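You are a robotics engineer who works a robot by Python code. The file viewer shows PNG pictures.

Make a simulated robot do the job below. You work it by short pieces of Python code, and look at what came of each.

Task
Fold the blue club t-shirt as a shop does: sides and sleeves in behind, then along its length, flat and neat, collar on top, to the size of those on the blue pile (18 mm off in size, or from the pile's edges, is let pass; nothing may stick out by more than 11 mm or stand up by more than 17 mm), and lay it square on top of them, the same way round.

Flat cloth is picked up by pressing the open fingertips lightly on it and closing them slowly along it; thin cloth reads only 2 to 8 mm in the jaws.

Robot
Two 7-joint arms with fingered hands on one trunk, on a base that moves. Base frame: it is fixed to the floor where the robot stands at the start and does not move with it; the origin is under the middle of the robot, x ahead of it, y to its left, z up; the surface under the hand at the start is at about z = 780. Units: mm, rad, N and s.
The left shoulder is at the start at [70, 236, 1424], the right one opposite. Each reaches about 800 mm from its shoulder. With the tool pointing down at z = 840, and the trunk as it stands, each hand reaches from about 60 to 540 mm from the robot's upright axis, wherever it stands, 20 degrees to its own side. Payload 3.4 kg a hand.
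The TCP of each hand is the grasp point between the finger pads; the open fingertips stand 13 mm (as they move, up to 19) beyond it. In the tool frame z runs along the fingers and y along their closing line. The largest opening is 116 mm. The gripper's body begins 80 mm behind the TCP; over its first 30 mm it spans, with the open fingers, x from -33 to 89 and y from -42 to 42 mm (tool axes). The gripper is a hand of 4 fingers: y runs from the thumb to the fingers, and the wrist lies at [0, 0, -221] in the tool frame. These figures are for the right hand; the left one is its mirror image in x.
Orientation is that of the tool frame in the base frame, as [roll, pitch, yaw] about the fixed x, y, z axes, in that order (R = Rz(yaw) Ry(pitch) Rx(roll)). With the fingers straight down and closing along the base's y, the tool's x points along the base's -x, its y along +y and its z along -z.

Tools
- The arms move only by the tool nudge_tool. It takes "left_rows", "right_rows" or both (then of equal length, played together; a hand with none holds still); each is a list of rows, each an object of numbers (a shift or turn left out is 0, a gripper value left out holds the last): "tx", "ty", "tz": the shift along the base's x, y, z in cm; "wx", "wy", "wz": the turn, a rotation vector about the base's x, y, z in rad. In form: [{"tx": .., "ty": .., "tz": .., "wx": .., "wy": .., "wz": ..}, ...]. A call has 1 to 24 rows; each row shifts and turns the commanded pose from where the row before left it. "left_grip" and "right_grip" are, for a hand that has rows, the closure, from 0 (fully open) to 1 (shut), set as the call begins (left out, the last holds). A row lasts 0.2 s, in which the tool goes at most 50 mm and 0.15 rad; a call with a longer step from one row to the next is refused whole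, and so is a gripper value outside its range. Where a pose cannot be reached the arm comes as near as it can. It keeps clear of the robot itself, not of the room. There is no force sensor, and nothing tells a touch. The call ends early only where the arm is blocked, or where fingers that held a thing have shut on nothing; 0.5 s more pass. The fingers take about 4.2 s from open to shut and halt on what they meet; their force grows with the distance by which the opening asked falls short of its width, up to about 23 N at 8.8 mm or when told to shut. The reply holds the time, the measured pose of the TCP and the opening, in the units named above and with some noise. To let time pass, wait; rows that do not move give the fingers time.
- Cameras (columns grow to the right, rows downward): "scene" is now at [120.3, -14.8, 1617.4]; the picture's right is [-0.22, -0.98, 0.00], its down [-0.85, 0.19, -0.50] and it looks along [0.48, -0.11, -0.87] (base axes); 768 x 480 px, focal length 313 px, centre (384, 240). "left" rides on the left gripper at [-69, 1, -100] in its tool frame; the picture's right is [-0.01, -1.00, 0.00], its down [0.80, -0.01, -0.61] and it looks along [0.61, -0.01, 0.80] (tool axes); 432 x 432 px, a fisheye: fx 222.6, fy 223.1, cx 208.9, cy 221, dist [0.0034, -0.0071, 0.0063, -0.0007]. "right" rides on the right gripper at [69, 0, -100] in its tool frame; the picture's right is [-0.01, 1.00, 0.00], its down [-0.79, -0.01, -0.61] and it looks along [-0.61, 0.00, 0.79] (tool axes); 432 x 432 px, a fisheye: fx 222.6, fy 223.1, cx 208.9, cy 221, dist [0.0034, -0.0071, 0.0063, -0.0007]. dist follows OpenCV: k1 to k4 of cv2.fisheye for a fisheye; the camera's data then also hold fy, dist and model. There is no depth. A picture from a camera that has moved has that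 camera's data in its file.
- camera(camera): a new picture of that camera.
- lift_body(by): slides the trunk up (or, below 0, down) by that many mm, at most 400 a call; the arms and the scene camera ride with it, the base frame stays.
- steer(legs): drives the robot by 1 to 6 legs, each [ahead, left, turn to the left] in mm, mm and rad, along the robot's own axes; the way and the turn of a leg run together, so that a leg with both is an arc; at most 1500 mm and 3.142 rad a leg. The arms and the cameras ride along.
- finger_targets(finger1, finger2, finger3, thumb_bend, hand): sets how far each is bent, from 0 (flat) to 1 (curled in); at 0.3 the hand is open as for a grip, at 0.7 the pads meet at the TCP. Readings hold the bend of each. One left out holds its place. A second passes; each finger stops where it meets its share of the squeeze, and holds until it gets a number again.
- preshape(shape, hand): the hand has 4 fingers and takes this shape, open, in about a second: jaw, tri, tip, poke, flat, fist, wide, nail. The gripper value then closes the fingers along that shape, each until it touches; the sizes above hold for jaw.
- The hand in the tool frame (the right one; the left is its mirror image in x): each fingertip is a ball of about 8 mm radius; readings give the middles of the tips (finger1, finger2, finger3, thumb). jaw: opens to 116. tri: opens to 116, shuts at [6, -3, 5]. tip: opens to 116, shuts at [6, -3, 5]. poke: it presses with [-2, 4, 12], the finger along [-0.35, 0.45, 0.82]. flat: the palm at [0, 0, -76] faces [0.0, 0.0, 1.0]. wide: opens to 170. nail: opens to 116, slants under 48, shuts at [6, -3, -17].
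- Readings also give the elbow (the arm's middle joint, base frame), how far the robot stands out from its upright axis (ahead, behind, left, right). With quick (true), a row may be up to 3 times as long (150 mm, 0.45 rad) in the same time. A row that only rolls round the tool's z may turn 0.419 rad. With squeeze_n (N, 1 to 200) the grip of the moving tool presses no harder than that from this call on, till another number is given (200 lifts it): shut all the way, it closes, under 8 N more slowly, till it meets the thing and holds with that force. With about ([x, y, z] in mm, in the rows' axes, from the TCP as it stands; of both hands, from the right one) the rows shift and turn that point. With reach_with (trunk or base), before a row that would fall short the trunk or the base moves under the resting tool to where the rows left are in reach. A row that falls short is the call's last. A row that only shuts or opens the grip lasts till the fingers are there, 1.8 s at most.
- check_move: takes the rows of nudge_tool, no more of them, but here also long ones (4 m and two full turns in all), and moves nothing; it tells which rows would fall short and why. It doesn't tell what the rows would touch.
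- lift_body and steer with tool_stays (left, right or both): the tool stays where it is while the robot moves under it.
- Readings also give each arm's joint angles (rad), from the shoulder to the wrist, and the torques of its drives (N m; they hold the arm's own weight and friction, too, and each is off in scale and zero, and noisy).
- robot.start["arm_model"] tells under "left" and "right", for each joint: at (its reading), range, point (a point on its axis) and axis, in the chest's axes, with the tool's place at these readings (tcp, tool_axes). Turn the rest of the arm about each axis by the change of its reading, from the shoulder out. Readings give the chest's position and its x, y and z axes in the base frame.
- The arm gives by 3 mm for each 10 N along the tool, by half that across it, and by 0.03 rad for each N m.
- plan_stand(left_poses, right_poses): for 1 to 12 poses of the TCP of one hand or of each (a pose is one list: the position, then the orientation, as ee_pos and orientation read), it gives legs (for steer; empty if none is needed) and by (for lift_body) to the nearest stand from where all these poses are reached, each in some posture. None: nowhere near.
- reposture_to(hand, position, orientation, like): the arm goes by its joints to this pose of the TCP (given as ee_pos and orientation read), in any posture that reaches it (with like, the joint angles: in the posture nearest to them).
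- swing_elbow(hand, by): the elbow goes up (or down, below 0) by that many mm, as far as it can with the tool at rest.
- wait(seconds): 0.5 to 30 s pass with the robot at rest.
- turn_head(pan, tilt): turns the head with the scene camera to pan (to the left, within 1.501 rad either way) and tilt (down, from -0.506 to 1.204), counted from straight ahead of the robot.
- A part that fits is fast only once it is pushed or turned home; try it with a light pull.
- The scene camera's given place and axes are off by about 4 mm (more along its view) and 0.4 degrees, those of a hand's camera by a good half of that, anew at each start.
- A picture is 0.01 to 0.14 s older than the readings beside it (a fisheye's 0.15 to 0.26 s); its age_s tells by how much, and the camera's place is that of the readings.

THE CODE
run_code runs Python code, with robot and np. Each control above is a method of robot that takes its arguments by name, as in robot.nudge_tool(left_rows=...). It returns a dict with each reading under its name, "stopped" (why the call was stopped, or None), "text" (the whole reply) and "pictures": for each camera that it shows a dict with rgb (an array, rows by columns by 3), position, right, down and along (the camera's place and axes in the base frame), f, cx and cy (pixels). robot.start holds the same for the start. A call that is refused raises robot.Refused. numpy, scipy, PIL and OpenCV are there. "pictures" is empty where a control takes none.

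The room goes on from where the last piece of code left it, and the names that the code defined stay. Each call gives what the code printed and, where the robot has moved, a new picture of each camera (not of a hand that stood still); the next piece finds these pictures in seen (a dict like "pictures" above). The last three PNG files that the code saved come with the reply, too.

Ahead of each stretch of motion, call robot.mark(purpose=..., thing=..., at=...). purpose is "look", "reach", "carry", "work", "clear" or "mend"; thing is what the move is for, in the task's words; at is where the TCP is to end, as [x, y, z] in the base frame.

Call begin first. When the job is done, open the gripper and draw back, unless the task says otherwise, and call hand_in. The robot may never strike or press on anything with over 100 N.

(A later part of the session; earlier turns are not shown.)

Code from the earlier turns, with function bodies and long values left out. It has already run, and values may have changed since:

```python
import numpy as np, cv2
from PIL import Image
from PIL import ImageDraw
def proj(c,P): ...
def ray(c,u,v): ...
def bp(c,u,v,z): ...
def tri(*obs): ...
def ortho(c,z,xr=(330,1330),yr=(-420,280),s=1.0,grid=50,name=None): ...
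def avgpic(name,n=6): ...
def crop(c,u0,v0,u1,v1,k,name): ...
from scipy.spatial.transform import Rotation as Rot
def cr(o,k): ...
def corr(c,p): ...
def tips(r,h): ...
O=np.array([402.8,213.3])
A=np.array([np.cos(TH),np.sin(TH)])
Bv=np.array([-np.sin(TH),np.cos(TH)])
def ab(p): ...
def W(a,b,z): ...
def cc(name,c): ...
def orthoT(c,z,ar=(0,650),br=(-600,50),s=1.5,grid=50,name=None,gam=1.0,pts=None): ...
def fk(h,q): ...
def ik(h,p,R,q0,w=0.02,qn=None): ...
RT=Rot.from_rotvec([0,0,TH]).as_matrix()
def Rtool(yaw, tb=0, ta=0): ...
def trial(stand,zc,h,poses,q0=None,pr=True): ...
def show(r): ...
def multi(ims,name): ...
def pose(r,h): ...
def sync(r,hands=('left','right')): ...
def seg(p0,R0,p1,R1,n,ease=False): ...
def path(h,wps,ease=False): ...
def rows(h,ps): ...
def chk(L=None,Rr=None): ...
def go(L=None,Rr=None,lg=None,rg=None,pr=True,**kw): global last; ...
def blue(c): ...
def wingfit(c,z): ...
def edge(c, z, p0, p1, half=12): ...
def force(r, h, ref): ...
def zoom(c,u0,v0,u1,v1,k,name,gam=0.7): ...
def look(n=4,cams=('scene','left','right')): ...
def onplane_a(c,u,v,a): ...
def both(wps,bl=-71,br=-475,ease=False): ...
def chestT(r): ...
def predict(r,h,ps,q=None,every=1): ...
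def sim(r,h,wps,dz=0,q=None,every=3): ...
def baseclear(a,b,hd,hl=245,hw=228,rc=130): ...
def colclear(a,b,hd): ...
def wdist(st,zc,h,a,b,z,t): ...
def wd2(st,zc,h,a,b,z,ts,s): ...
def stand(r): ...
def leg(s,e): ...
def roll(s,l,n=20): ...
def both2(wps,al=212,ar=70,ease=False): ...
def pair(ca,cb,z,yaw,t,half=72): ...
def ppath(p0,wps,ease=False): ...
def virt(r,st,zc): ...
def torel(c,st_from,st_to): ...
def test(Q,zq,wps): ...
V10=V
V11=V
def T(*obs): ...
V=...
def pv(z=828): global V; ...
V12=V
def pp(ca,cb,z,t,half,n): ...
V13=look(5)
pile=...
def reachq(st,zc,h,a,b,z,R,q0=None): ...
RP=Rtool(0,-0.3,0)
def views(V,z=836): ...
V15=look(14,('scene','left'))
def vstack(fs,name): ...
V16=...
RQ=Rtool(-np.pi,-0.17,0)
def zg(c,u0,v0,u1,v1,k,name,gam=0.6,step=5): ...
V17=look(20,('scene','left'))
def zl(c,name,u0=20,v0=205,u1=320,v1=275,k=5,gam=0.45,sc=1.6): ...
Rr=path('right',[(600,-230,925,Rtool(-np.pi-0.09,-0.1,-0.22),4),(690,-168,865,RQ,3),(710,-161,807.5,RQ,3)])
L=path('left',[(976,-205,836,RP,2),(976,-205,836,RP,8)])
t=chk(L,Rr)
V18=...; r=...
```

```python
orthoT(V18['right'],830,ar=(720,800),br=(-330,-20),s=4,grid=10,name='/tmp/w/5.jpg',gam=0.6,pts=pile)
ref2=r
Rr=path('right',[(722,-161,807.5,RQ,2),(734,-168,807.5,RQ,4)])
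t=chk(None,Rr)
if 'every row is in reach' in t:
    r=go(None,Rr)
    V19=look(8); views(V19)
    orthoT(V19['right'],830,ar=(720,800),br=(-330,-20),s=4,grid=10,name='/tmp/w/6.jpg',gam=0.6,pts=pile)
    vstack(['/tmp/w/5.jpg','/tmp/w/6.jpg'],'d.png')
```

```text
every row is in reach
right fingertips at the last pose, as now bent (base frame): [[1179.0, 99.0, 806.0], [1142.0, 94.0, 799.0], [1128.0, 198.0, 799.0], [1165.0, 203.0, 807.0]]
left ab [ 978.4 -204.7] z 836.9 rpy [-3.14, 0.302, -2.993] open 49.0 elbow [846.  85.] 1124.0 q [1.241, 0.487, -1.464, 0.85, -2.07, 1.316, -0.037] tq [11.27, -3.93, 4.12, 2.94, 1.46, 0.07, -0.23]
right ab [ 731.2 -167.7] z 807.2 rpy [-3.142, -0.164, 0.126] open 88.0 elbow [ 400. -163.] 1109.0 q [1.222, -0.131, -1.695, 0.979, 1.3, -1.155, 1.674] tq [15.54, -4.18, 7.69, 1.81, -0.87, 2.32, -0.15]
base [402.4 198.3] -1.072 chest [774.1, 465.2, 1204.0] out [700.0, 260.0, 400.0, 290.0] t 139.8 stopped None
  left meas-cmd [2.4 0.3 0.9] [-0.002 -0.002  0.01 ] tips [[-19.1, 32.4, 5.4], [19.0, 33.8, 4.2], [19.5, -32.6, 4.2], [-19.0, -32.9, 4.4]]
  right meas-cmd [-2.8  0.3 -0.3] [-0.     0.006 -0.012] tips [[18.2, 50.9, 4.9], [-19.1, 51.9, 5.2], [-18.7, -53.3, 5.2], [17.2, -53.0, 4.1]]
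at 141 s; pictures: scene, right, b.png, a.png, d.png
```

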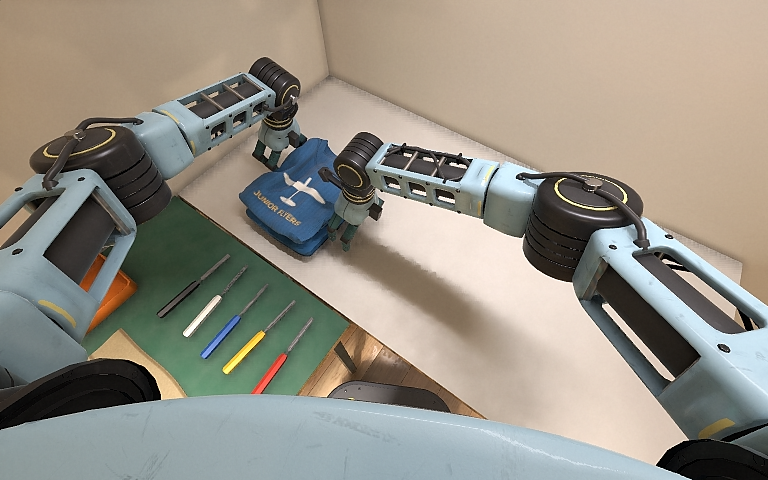

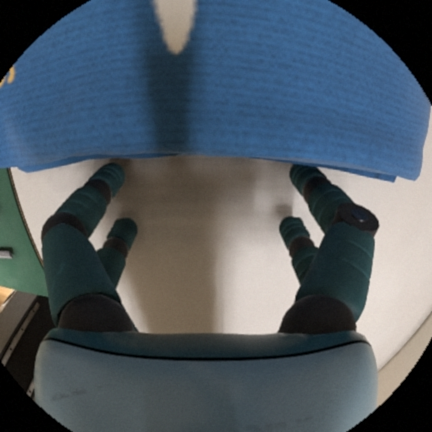

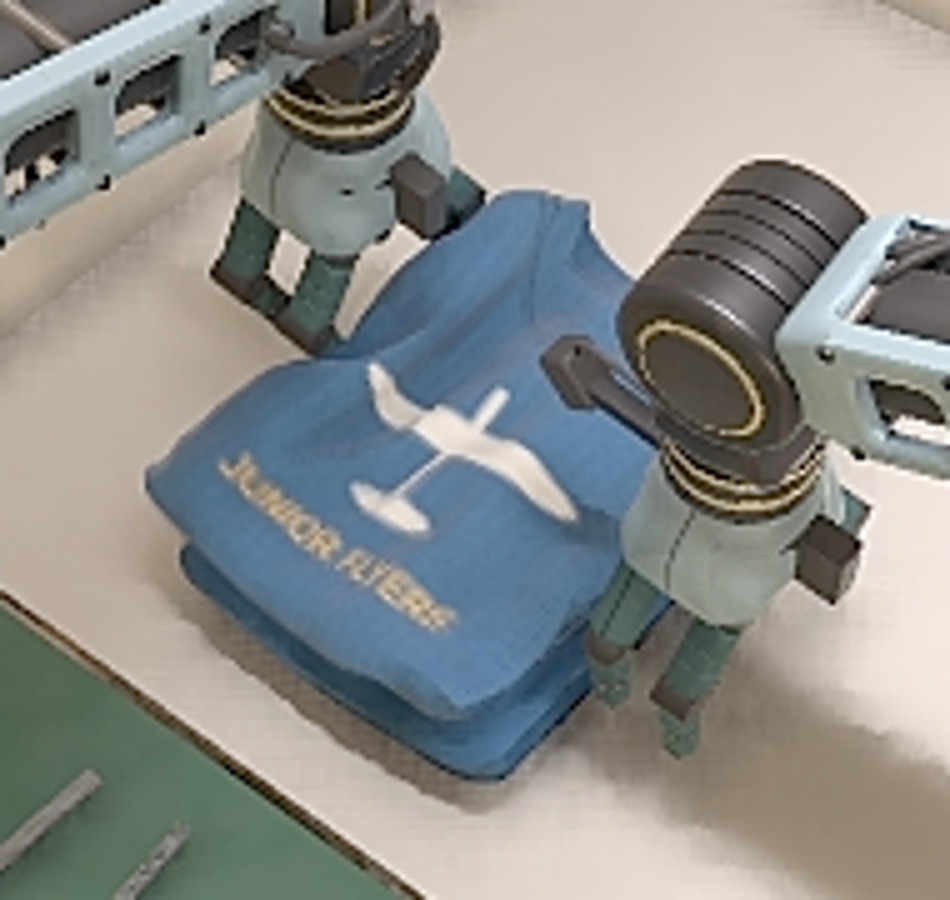

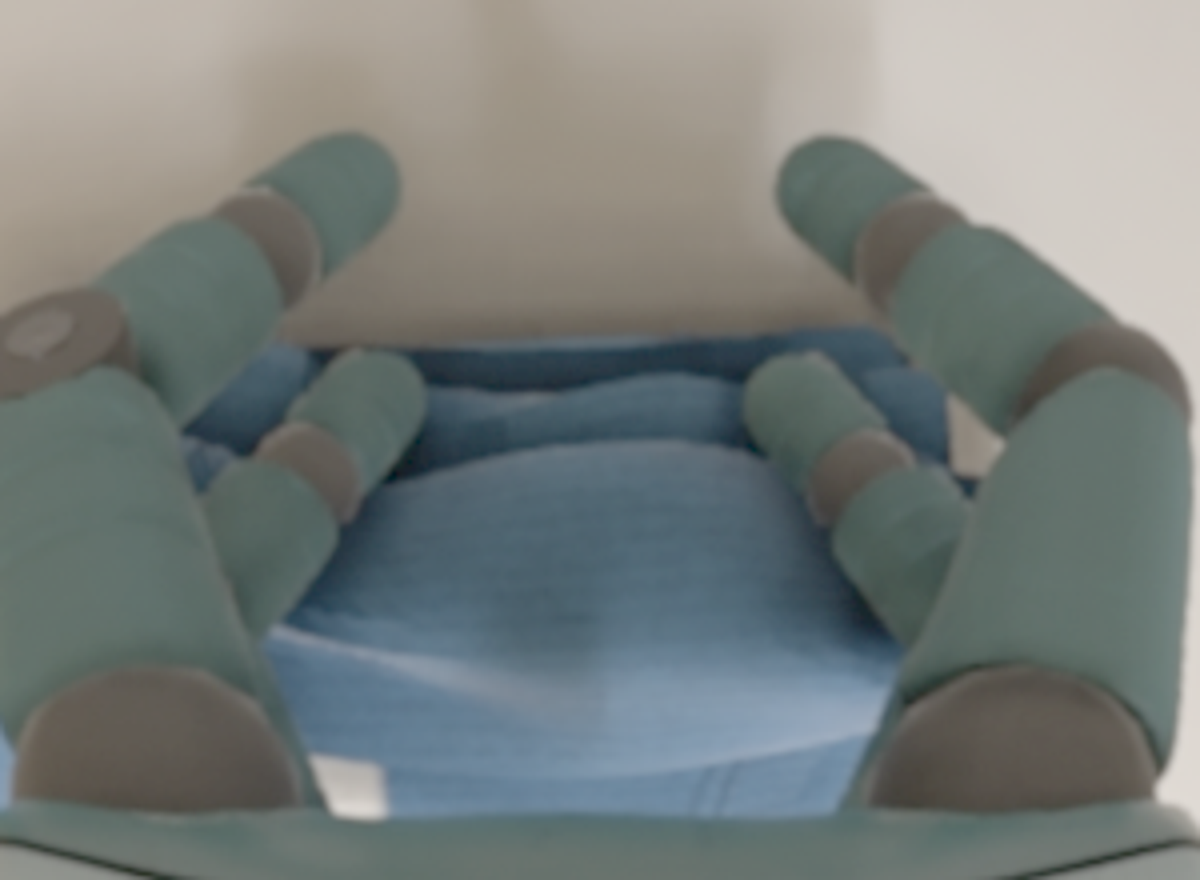

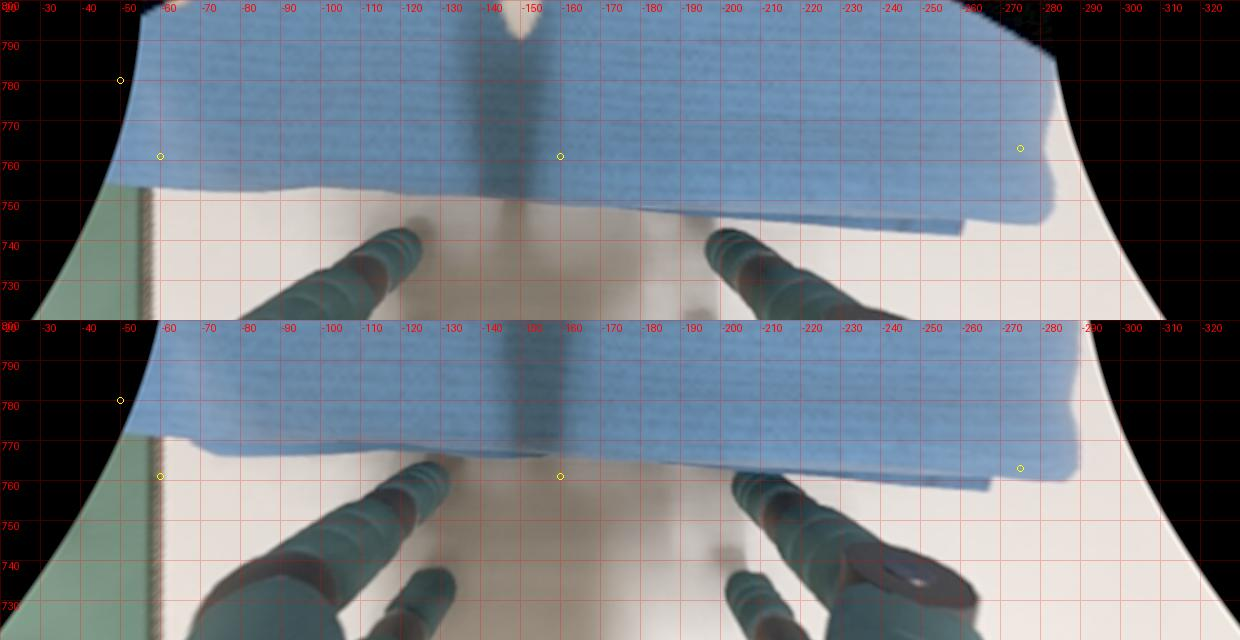

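```python
V19=look(16)
for i,Vx in enumerate([V15,V18,V19]): zg(Vx['scene'],235,185,345,265,7,'/tmp/w/%d.jpg'%i,step=10)
vstack(['/tmp/w/%d.jpg'%i for i in range(3)],'b.png')
for i,Vx in enumerate([V17,V18,V19]): zl(Vx['left'],'/tmp/w/%d.jpg'%i)
vstack(['/tmp/w/%d.jpg'%i for i in range(3)],'a.png')
def wrench(r,h,ref):
    q=np.array(r[h+'_joint angles']); P,R,pts,axs=fk(h,q); c,Rc=chestT(r)
    J=np.array([np.cross(axs[i],P-pts[i]) for i in range(7)])/1000
    dt=np.array(r[h+'_joint torques'])-np.array(ref[h+'_joint torques'])
    F=np.linalg.lstsq(J,-dt,rcond=None)[0]; return (RT.T@Rc@F).round(1)
print(wrench(r,'left',ref2),wrench(r,'right',ref2))
for i,Vx in enumerate([V16,V17,V19]): orthoT(Vx['left'],810,ar=(915,1000),br=(-330,-20),s=4,grid=10,name='/tmp/w/%d.jpg'%i,gam=0.35,pts=pile)
vstack(['/tmp/w/%d.jpg'%i for i in range(3)],'c.png')
```

```text
[7.4 0.7 3.3] [-10.4   0.8   0.5]
at 141 s; pictures: b.png, a.png, c.png
```

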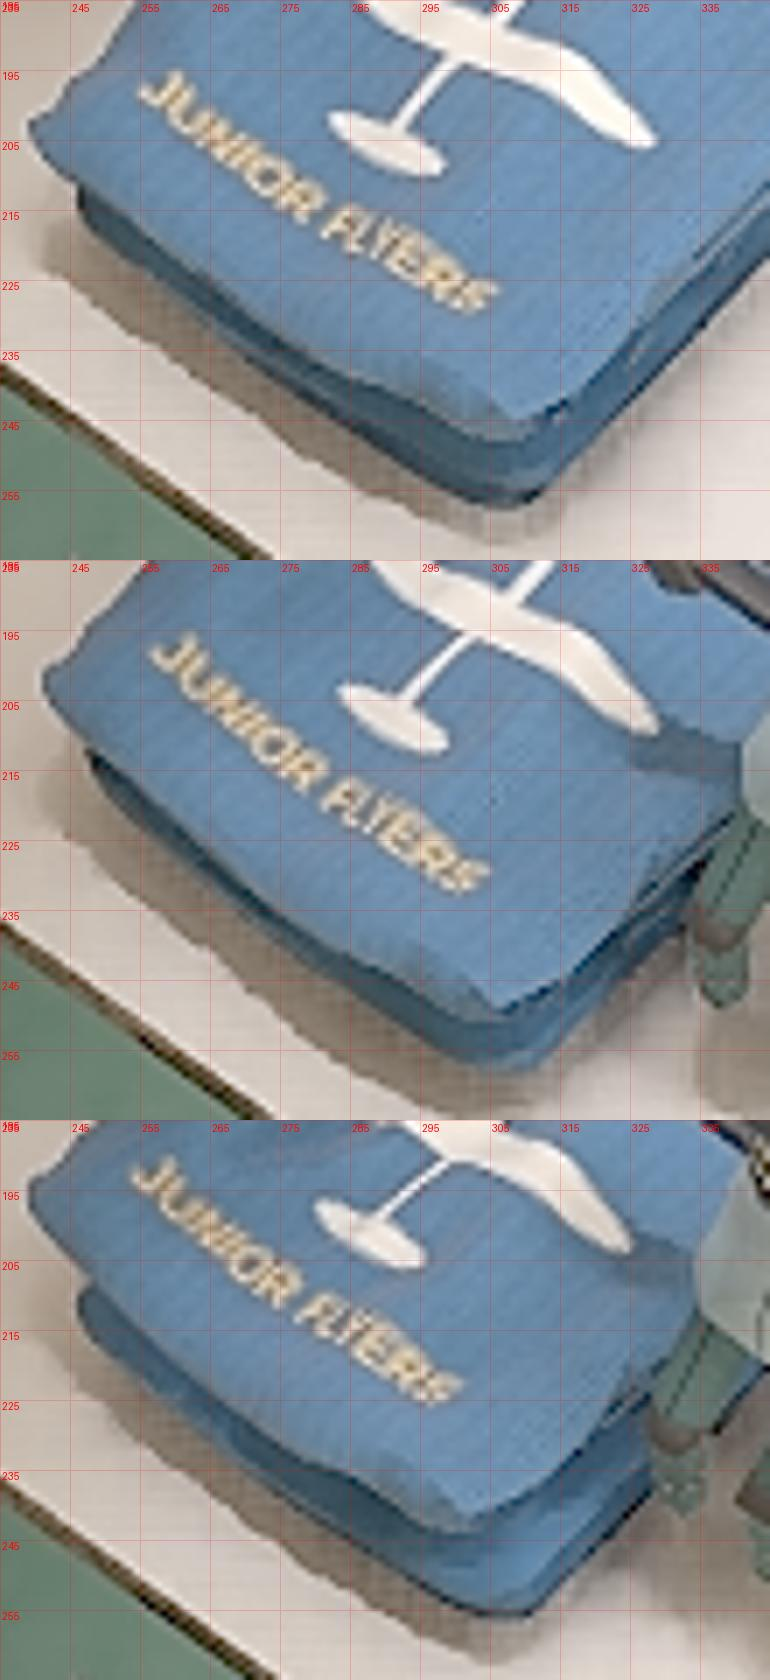

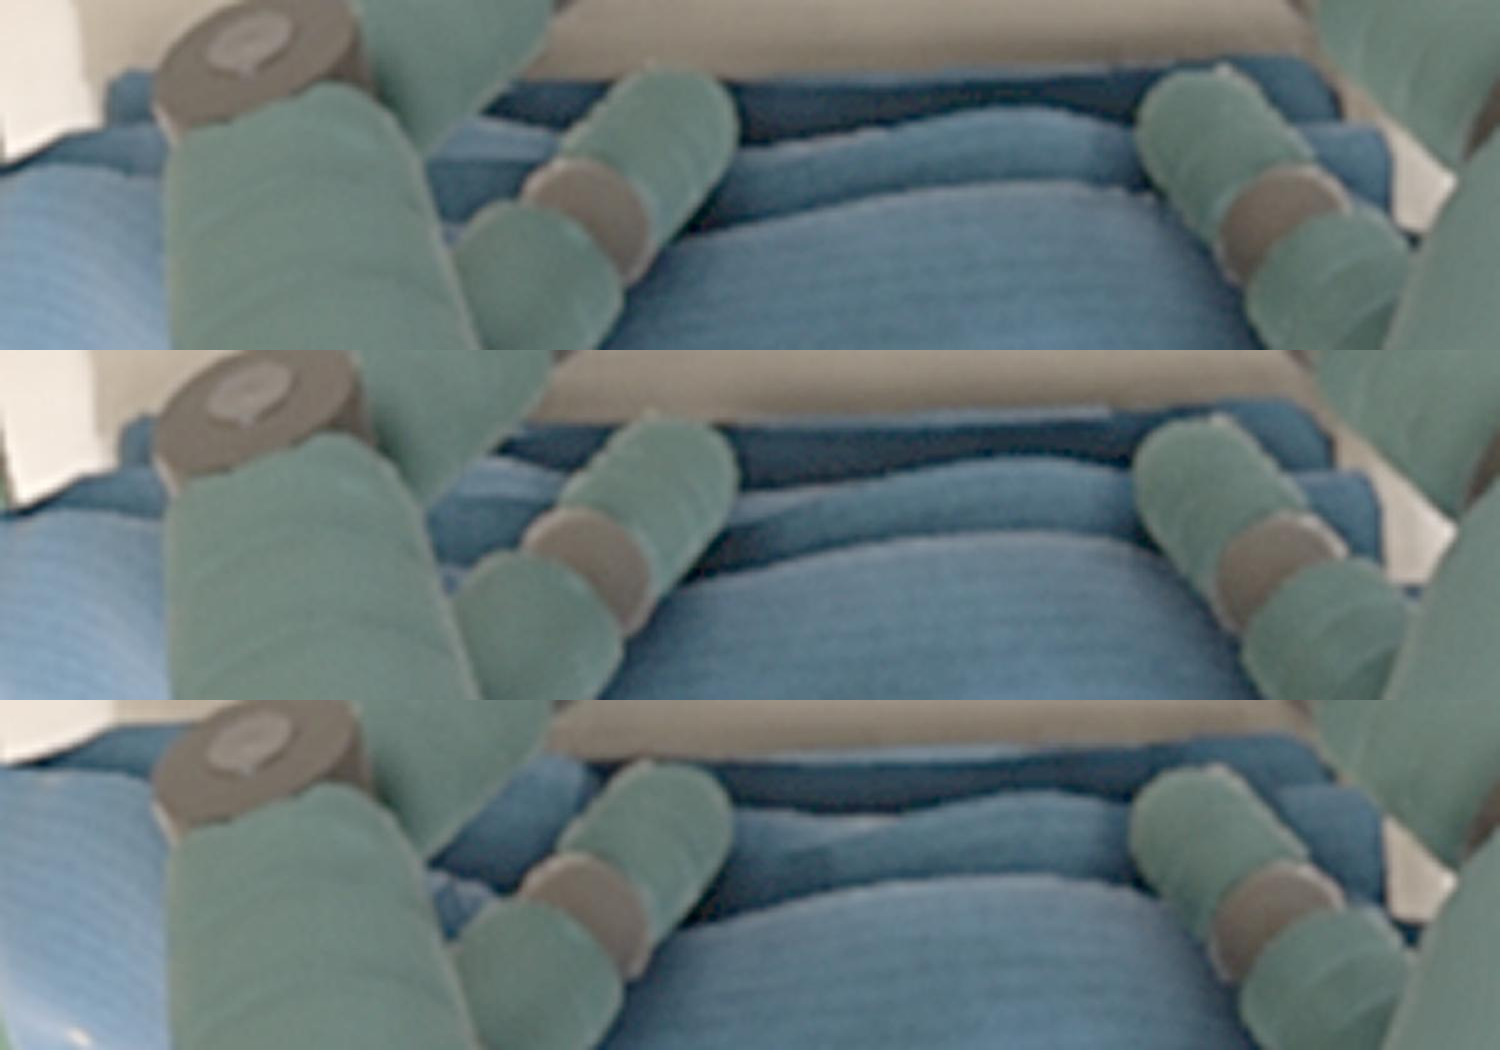

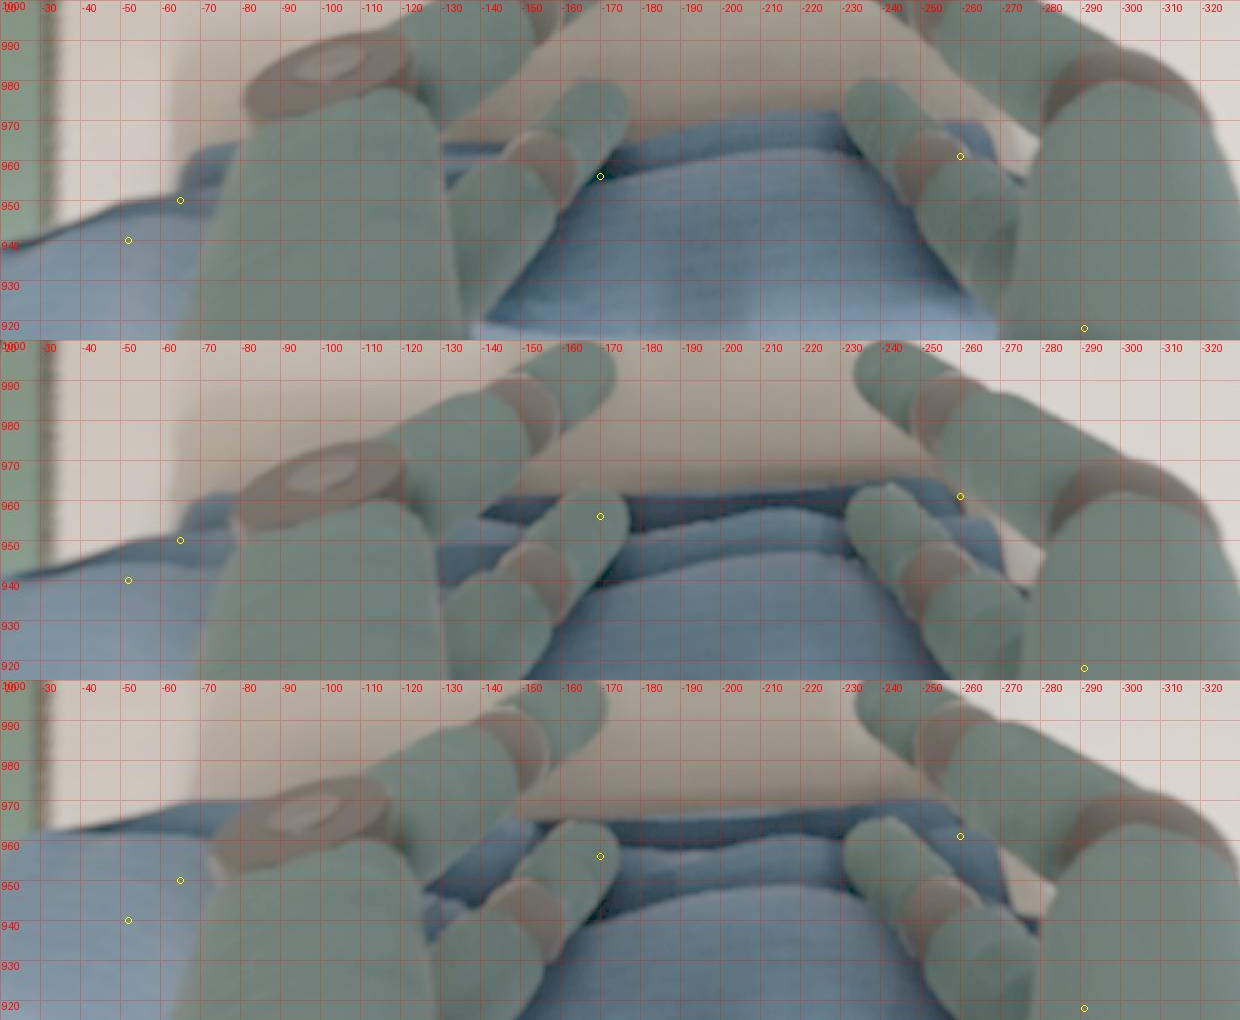

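```python
robot.mark(purpose='clear',thing='blue club t-shirt',at=[float(x) for x in W(1005,-195,900)])
Rr=path('right',[(724,-168,807.5,RQ,2),(708,-168,815,RQ,2),(700,-168,860,RQ,2),(705,-168,915,RQ,3)])
L=path('left',[(976,-205,836,RP,2),(981,-205,840,RP,1),(1003,-205,848,RP,3),(1010,-198,885,RP,2),(1005,-192,905,RP,1)])
t=chk(L,Rr)
if 'every row is in reach' in t:
    r=go(L,Rr)
    V20=look(10); views(V20)
    orthoT(V20['right'],832,ar=(720,860),br=(-330,-20),s=4,grid=10,name='d.png',gam=0.6,pts=pile)
```

```text
every row is in reach
left fingertips at the last pose, as now bent (base frame): [[1440.0, 195.0, 906.0], [1404.0, 191.0, 894.0], [1413.0, 126.0, 894.0], [1449.0, 131.0, 906.0]]
right fingertips at the last pose, as now bent (base frame): [[1151.0, 95.0, 913.0], [1114.0, 90.0, 907.0], [1099.0, 194.0, 907.0], [1136.0, 199.0, 913.0]]
left ab [1005.4 -192.3] z 904.3 rpy [3.14, 0.298, -3.004] open 49.0 elbow [870. 105.] 1153.0 q [1.344, 0.607, -1.435, 0.972, -2.028, 1.436, -0.096] tq [14.45, 0.5, 5.2, 0.52, -0.2, 0.0, -0.02]
right ab [ 705.  -168.8] z 914.9 rpy [-3.141, -0.168, 0.138] open 90.3 elbow [ 364. -206.] 1163.0 q [1.429, 0.059, -1.614, 1.358, 1.401, -1.325, 1.805] tq [13.84, 0.13, 7.06, 0.9, -0.21, 0.17, 0.14]
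base [402.4 198.3] -1.072 chest [775.1, 464.5, 1203.1] out [700.0, 260.0, 430.0, 290.0] t 143.6 stopped None
  left meas-cmd [ 0.4 -0.3 -0.7] [0.002 0.002 0.   ] tips [[-19.1, 32.4, 5.4], [19.2, 33.9, 5.1], [19.5, -32.6, 4.2], [-19.0, -32.9, 4.4]]
  right meas-cmd [-0.  -0.8 -0.1] [0.001 0.002 0.   ] tips [[18.6, 53.0, 4.9], [-19.1, 51.9, 5.2], [-18.7, -53.3, 5.2], [19.1, -52.5, 5.4]]
at 144 s; pictures: scene, right, left, b.png, a.png, d.png
```

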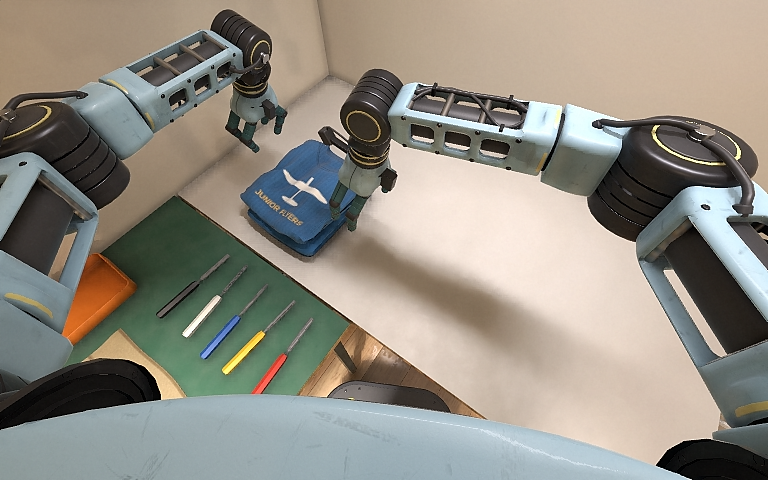

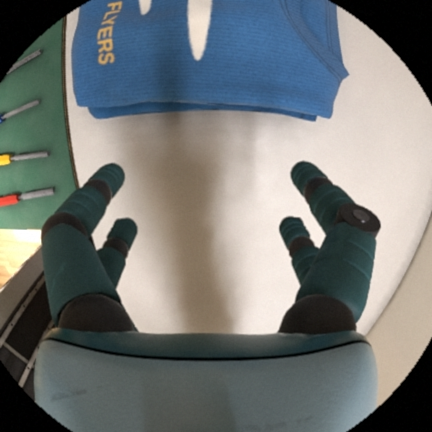

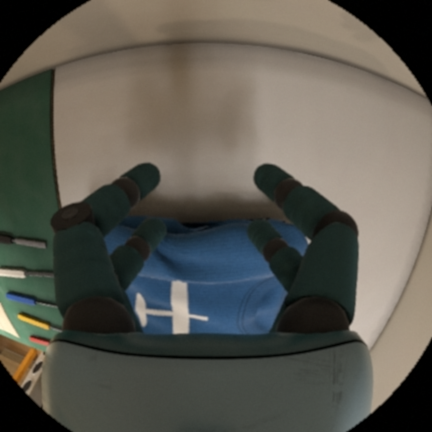

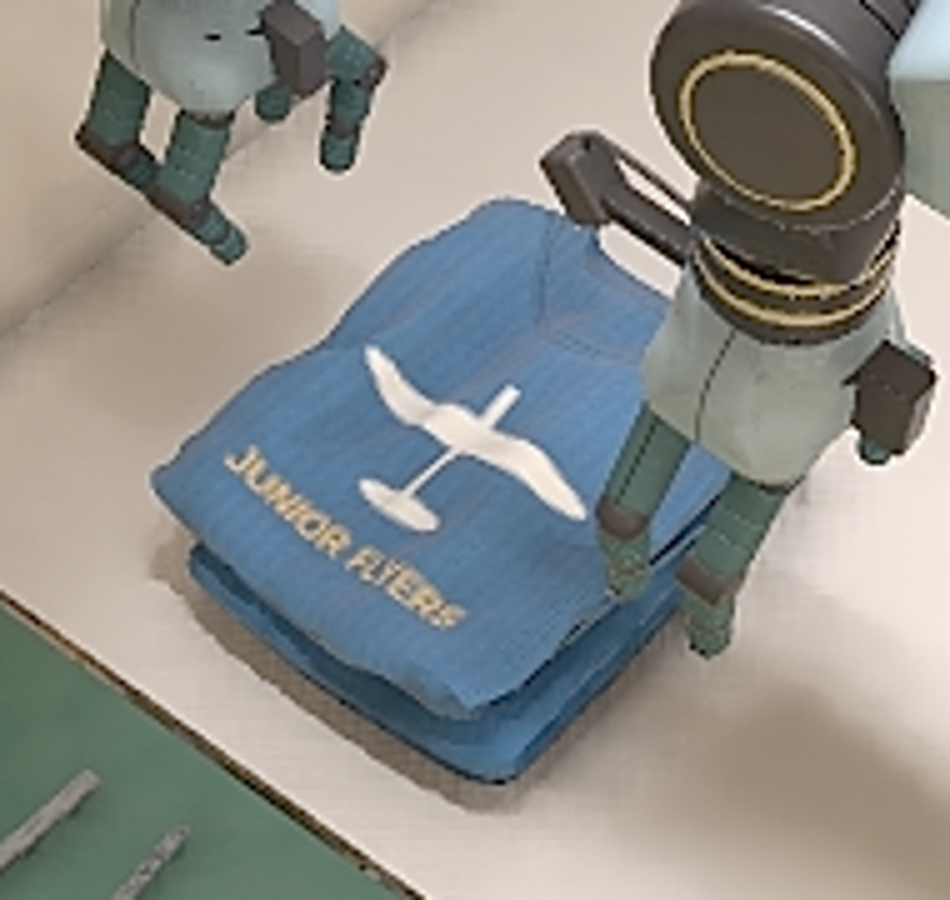

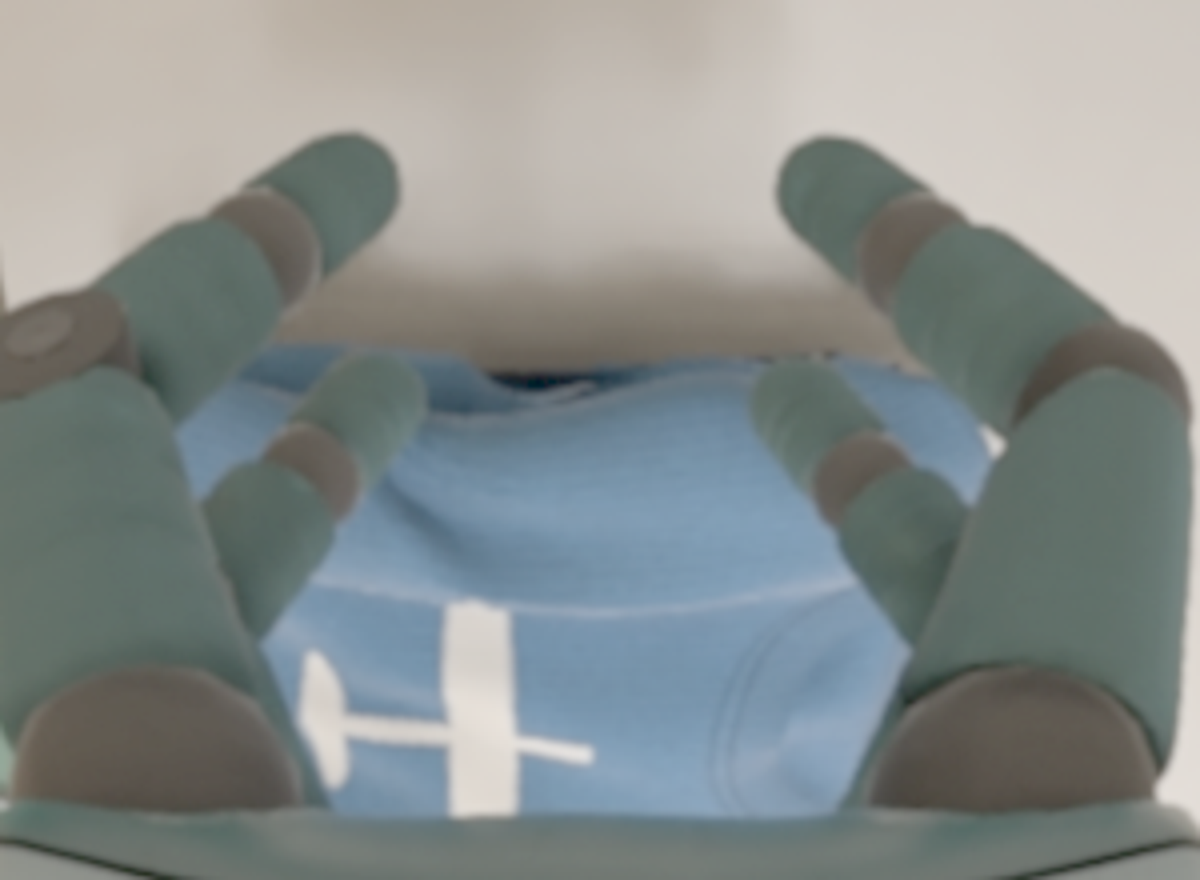

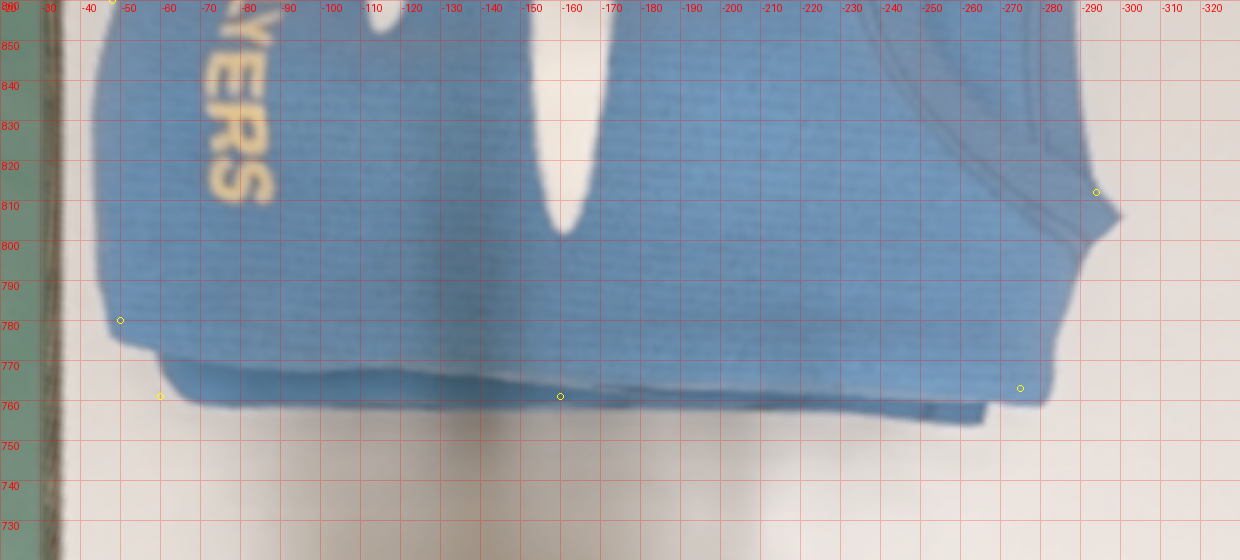

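```python
V20=look(16)
for i,k in enumerate(['scene','left']): orthoT(V20[k],836,ar=(720,1030),br=(-330,-20),s=2.5,grid=20,name='/tmp/w/%d.jpg'%i,gam=0.7 if k=='scene' else 0.45,pts=pile)
multi(['/tmp/w/0.jpg','/tmp/w/1.jpg'],'c.png')
zl(V20['left'],'a.png',u0=90,v0=200,u1=330,v1=340,k=6)
zg(V20['scene'],230,130,350,265,8,'b.png',step=10)
for k in V20: print(k,np.r_[ab(V20[k]['position']),V20[k]['position'][2]].round(1))
```

```text
scene [ 466.5   98.5 1396.3]
left [1042.6 -191.1 1020.9]
right [ 756.3 -170.1 1025.7]
at 144 s; pictures: c.png, a.png, b.png
```

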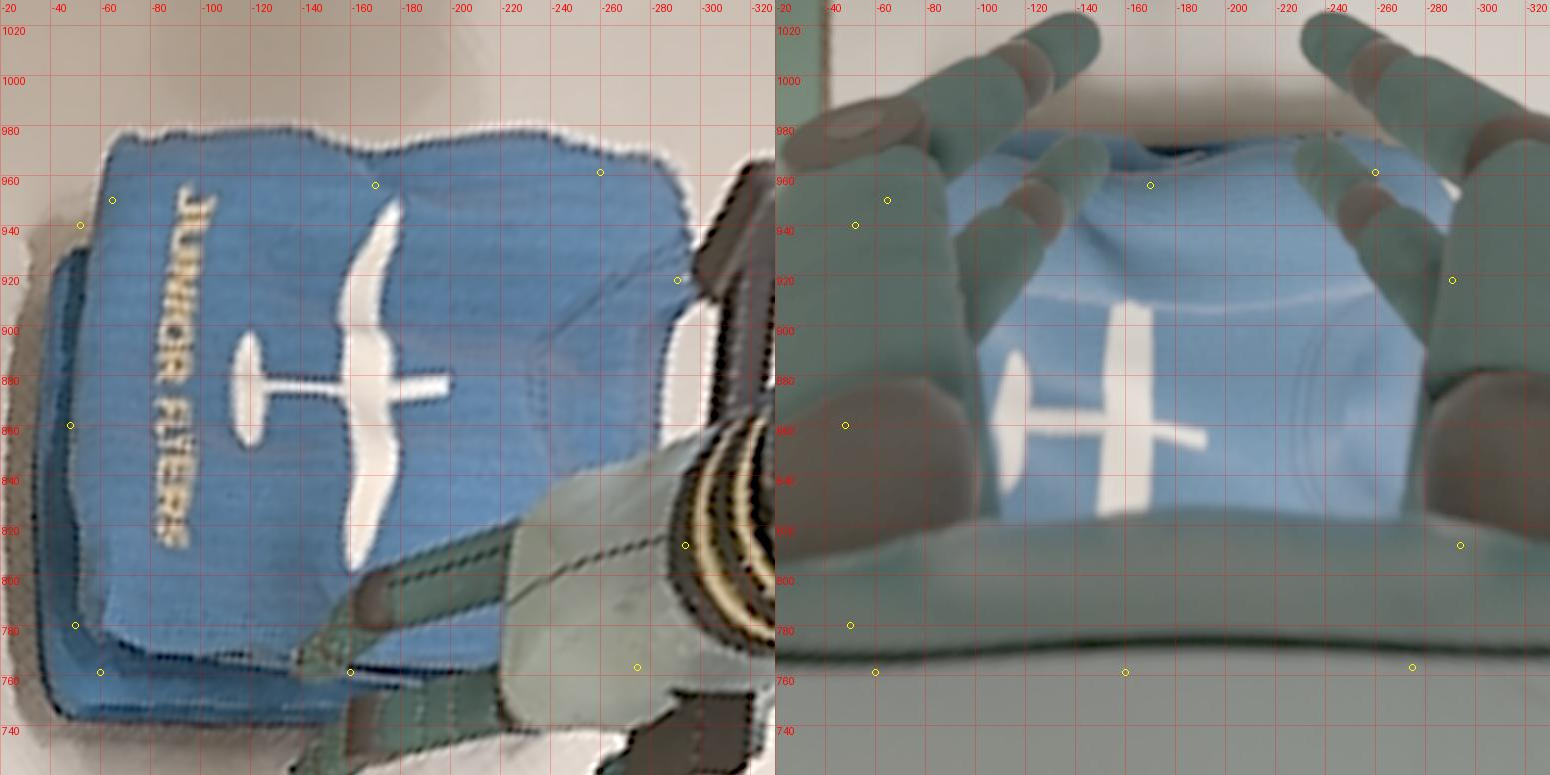

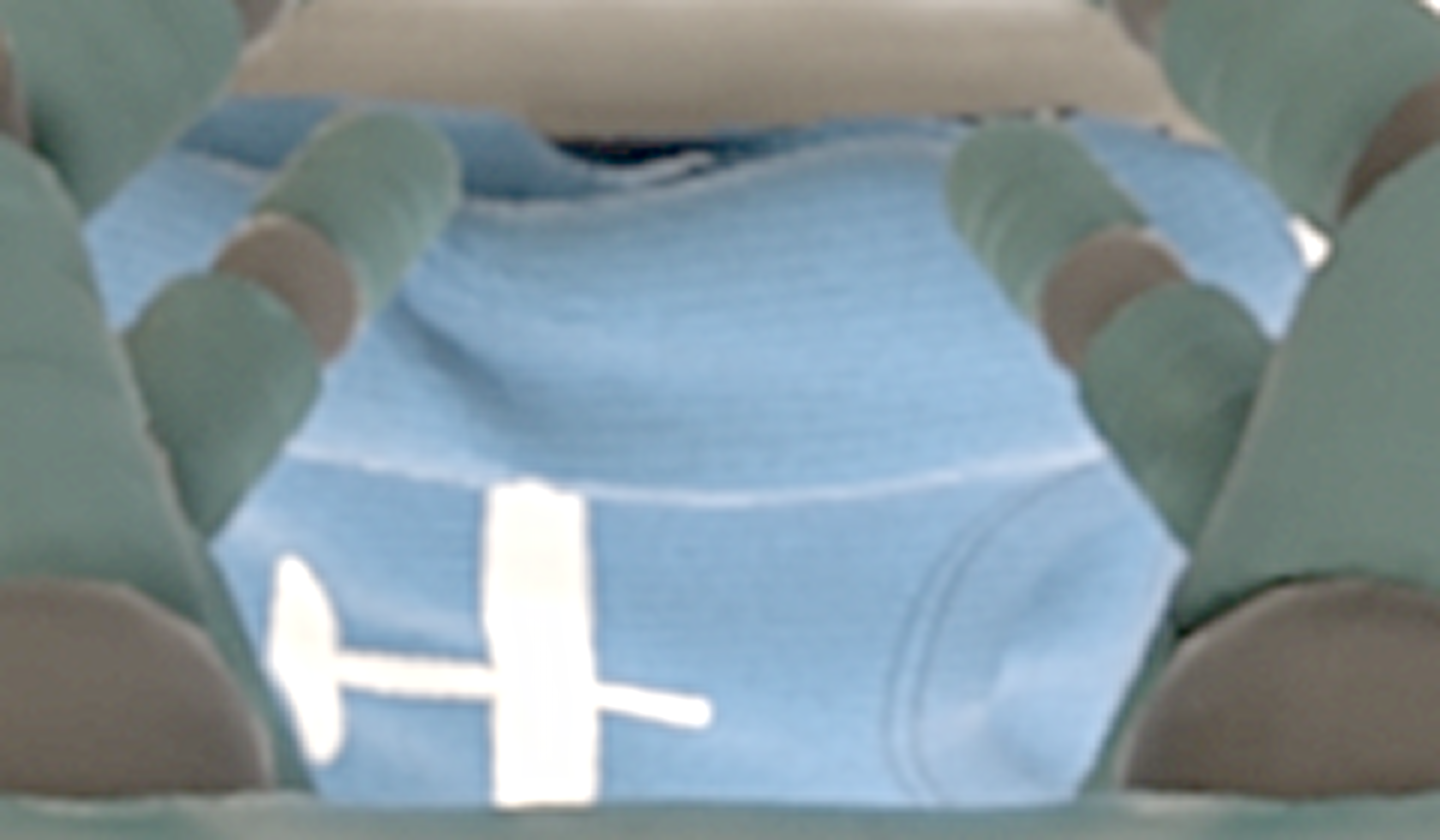

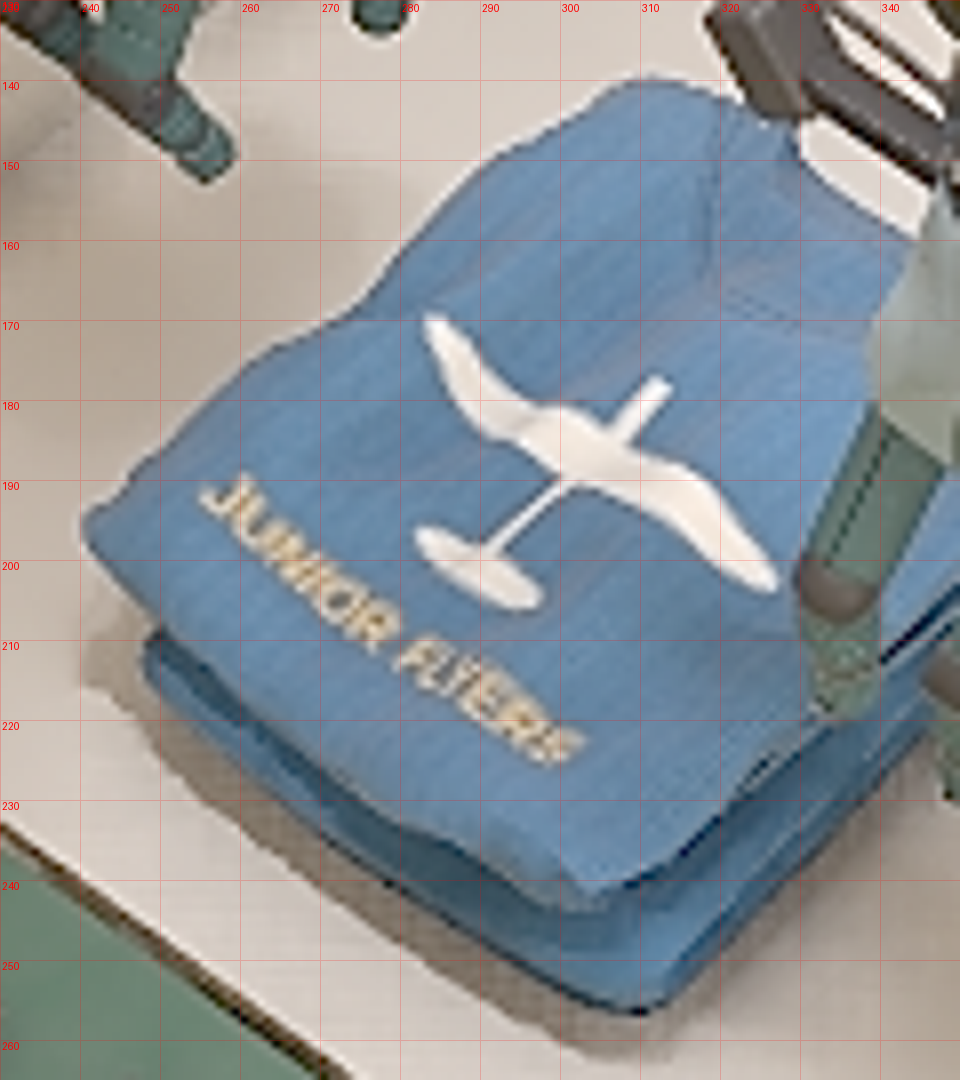

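```python
def redch(c):
    c2=dict(c); x=c['rgb'].astype(np.float32); c2['rgb']=(x[...,0]/(x[...,2]+5)); return c2
def orth1(c,z,ar,br,s=1):
    as_=np.arange(ar[0],ar[1],1/s); bs=np.arange(br[0],br[1],1/s); X,Y=np.meshgrid(as_,bs,indexing='ij')
    P=np.stack([O[0]+X*A[0]+Y*Bv[0],O[1]+X*A[1]+Y*Bv[1],np.full_like(X,z)],-1)
    uv=np.nan_to_num(proj(c,P)-0.5,nan=-10).astype(np.float32)
    return cv2.remap(np.ascontiguousarray(c['rgb']),uv[...,0],uv[...,1],cv2.INTER_LINEAR)
def profile(c1,c2,ar,br,wa=3,zs=np.arange(825,876,1.0),step=8):
    c1,c2=redch(c1),redch(c2); S=[]
    for z in zs:
        x=orth1(c1,z,ar,br); y=orth1(c2,z,ar,br)
        x=x-x.mean(1,keepdims=True); y=y-y.mean(1,keepdims=True)
        f=lambda v: np.convolve(v.sum(1),np.ones(2*wa+1),'same')
        S.append(f(x*y)/np.sqrt(f(x*x)*f(y*y)+1e-9))
    S=np.array(S); return [(int(ar[0]+i),int(zs[S[:,i].argmax()]),round(float(S[:,i].max()),2)) for i in range(wa,S.shape[1]-wa,step)]
print('wing  s-r',profile(V20['scene'],V20['right'],(800,870),(-182,-138)))
print('wing  s-l',profile(V20['scene'],V20['left'],(830,930),(-182,-138)))
print('text  s-r',profile(V20['scene'],V20['right'],(808,870),(-98,-66)))
print('tail  s-l',profile(V20['scene'],V20['left'],(845,900),(-128,-104)))
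print('before wing s-l',profile(V['scene'],V['left'],(795,940),(-182,-135)))
print('before text s-l',profile(V['scene'],V['left'],(835,940),(-98,-66)))
print('before wing s-l(V15)',profile(V15['scene'],V15['left'],(865,940),(-182,-135)))
print('pile wing',profile(V10['scene'],V10['left'],(800,930),(-182,-135),zs=np.arange(795,840,1.)), profile(V10['scene'],V10['right'],(790,930),(-182,-135),zs=np.arange(795,840,1.)))
```

```text
wing  s-r [(803, 840, 0.87), (811, 840, 0.99), (819, 843, 0.99), (827, 849, 0.99), (835, 851, 0.99), (843, 850, 0.99), (851, 846, 0.96), (859, 836, 0.29)]
wing  s-l [(833, 848, 0.74), (841, 851, 0.87), (849, 850, 0.97), (857, 847, 0.97), (865, 846, 0.94), (873, 842, 0.75), (881, 846, 0.97), (889, 844, 0.95), (897, 840, 0.95), (905, 838, 0.97), (913, 846, 0.87), (921, 857, 0.86)]
text  s-r [(811, 844, 0.85), (819, 845, 0.89), (827, 847, 0.93), (835, 848, 0.95), (843, 846, 0.88), (851, 843, 0.89), (859, 838, 0.89)]
tail  s-l [(848, 861, 0.91), (856, 842, 0.97), (864, 843, 0.92), (872, 842, 0.97), (880, 839, 0.98), (888, 840, 0.98), (896, 854, 0.84)]
before wing s-l [(798, 842, 0.94), (806, 841, 0.96), (814, 845, 0.97), (822, 850, 0.96), (830, 857, 0.99), (838, 854, 0.99), (846, 852, 1.0), (854, 847, 0.97), (862, 857, 0.95), (870, 843, 0.97), (878, 846, 0.99), (886, 844, 0.99), (894, 848, 0.99), (902, 832, 0.97), (910, 834, 0.99), (918, 843, 0.99), (926, 851, 0.94), (934, 854, 0.8)]
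before text s-l [(838, 843, 0.86), (846, 841, 0.95), (854, 837, 0.94), (862, 847, 0.7), (870, 837, 0.79), (878, 842, 0.61), (886, 851, 0.67), (894, 838, 0.83), (902, 844, 0.98), (910, 845, 0.99), (918, 849, 0.96), (926, 853, 0.94), (934, 875, 0.19)]
before wing s-l(V15) [(868, 842, 0.85), (876, 843, 0.99), (884, 841, 0.99), (892, 839, 0.99), (900, 840, 0.99), (908, 843, 0.98), (916, 847, 0.96), (924, 852, 0.96), (932, 855, 0.96)]
pile wing [(803, 818, 0.99), (811, 817, 0.99), (819, 817, 1.0), (827, 816, 1.0), (835, 815, 1.0), (843, 815, 1.0), (851, 815, 0.96), (859, 815, 0.59), (867, 809, 0.85), (875, 804, 0.75), (883, 796, 0.67), (891, 795, 0.48), (899, 795, 0.18), (907, 795, -0.13), (915, 795, -0.3), (923, 839, -0.25)] [(793, 795, -0.25), (801, 839, -0.31), (809, 839, -0.18), (817, 839, -0.05), (825, 810, 0.0), (833, 795, 0.0), (841, 795, 0.0), (849, 795, 0.0), (857, 795, 0.0), (865, 795, 0.0), (873, 795, 0.0), (881, 795, 0.0), (889, 795, 0.0), (897, 795, 0.0), (905, 795, 0.0), (913, 795, 0.0), (921, 795, 0.0)]
at 144 s; pictures: none, as the robot has not moved
```

```python
Rz=lambda an: Rot.from_rotvec([0,0,an]).as_matrix()
RP2=Rz(-0.135)@RP; RQ2=Rz(0.035)@RQ
def tips(h,pR,half):
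    p,R=pR; return [np.r_[ab(p+R@[x,y,5]),(p+R@[x,y,5])[2]].round(1) for x in (19,-19) for y in (half,-half)]
robot.mark(purpose='mend',thing='blue club t-shirt: tuck the far side in and square it',at=[float(x) for x in W(978,-153,840.5)])
L=path('left',[(1016,-170,880,Rz(-0.07)@RP,3),(1019,-153,855,RP2,3),(1017,-153,841,RP2,2)])
Rr=path('right',[(712,-168,860,RQ2,3),(720,-168,820,RQ2,3),(725.5,-168,812,RQ2,2)])
print(tips('left',L[-1],66)); print(tips('right',Rr[-1],53))
predict(r,'left',L,every=8); t=chk(L,Rr)
if 'every row is in reach' in t:
    r=go(L,Rr,lg=0.0); ref3=r
    V21=look(8); views(V21)
    orthoT(V21['right'],832,ar=(720,810),br=(-330,-20),s=4,grid=10,name='d.png',gam=0.6,pts=pile)
```

```text
[array([1009.4,  -85.4,  830.6]), array([ 991.6, -216.2,  830.6]), array([1045.3,  -90.2,  841.8]), array([1027.6, -221. ,  841.8])]
[array([ 746.9, -220.3,  810.3]), array([ 743.2, -114.3,  810.3]), array([ 709.5, -221.6,  803.9]), array([ 705.8, -115.7,  803.9])]
left [1017. -153.] 841 err 0 [ 1.22  0.74 -1.47  1.09 -2.05  1.26 -0.19] elbow [885. 143.] 1129
every row is in reach
left fingertips at the last pose, as now bent (base frame): [[1451.0, 234.0, 842.0], [1415.0, 234.0, 831.0], [1415.0, 168.0, 831.0], [1452.0, 169.0, 842.0]]
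right fingertips at the last pose, as now bent (base frame): [[1173.0, 98.0, 810.0], [1136.0, 92.0, 804.0], [1118.0, 196.0, 804.0], [1154.0, 202.0, 810.0]]
left ab [1017.8 -153.6] z 841.3 rpy [3.14, 0.297, -3.14] open 115.5 elbow [885. 145.] 1130.0 q [1.218, 0.747, -1.459, 1.101, -2.046, 1.271, -0.187] tq [13.45, 1.26, 5.72, 0.39, -0.25, -0.08, -0.02]
right ab [ 725.3 -168.4] z 812.5 rpy [3.14, -0.171, 0.171] open 90.1 elbow [ 390. -172.] 1111.0 q [1.234, -0.087, -1.689, 1.052, 1.299, -1.161, 1.653] tq [12.73, -2.47, 6.01, 1.11, -0.07, 0.5, 0.04]
base [402.4 198.3] -1.072 chest [774.9, 464.9, 1203.1] out [680.0, 260.0, 460.0, 290.0] t 146.4 stopped None
  left meas-cmd [ 0.8 -0.6  0.3] [ 0.002  0.003 -0.001] tips [[-18.6, 65.7, 5.1], [19.4, 66.3, 5.0], [19.0, -65.9, 5.4], [-19.2, -66.2, 5.9]]
  right meas-cmd [-0.2 -0.4  0.5] [-0.002 -0.001 -0.002] tips [[18.6, 53.0, 4.9], [-19.1, 51.9, 5.2], [-18.7, -53.3, 5.2], [19.1, -52.5, 5.4]]
at 146 s; pictures: scene, right, left, b.png, a.png, d.png
```

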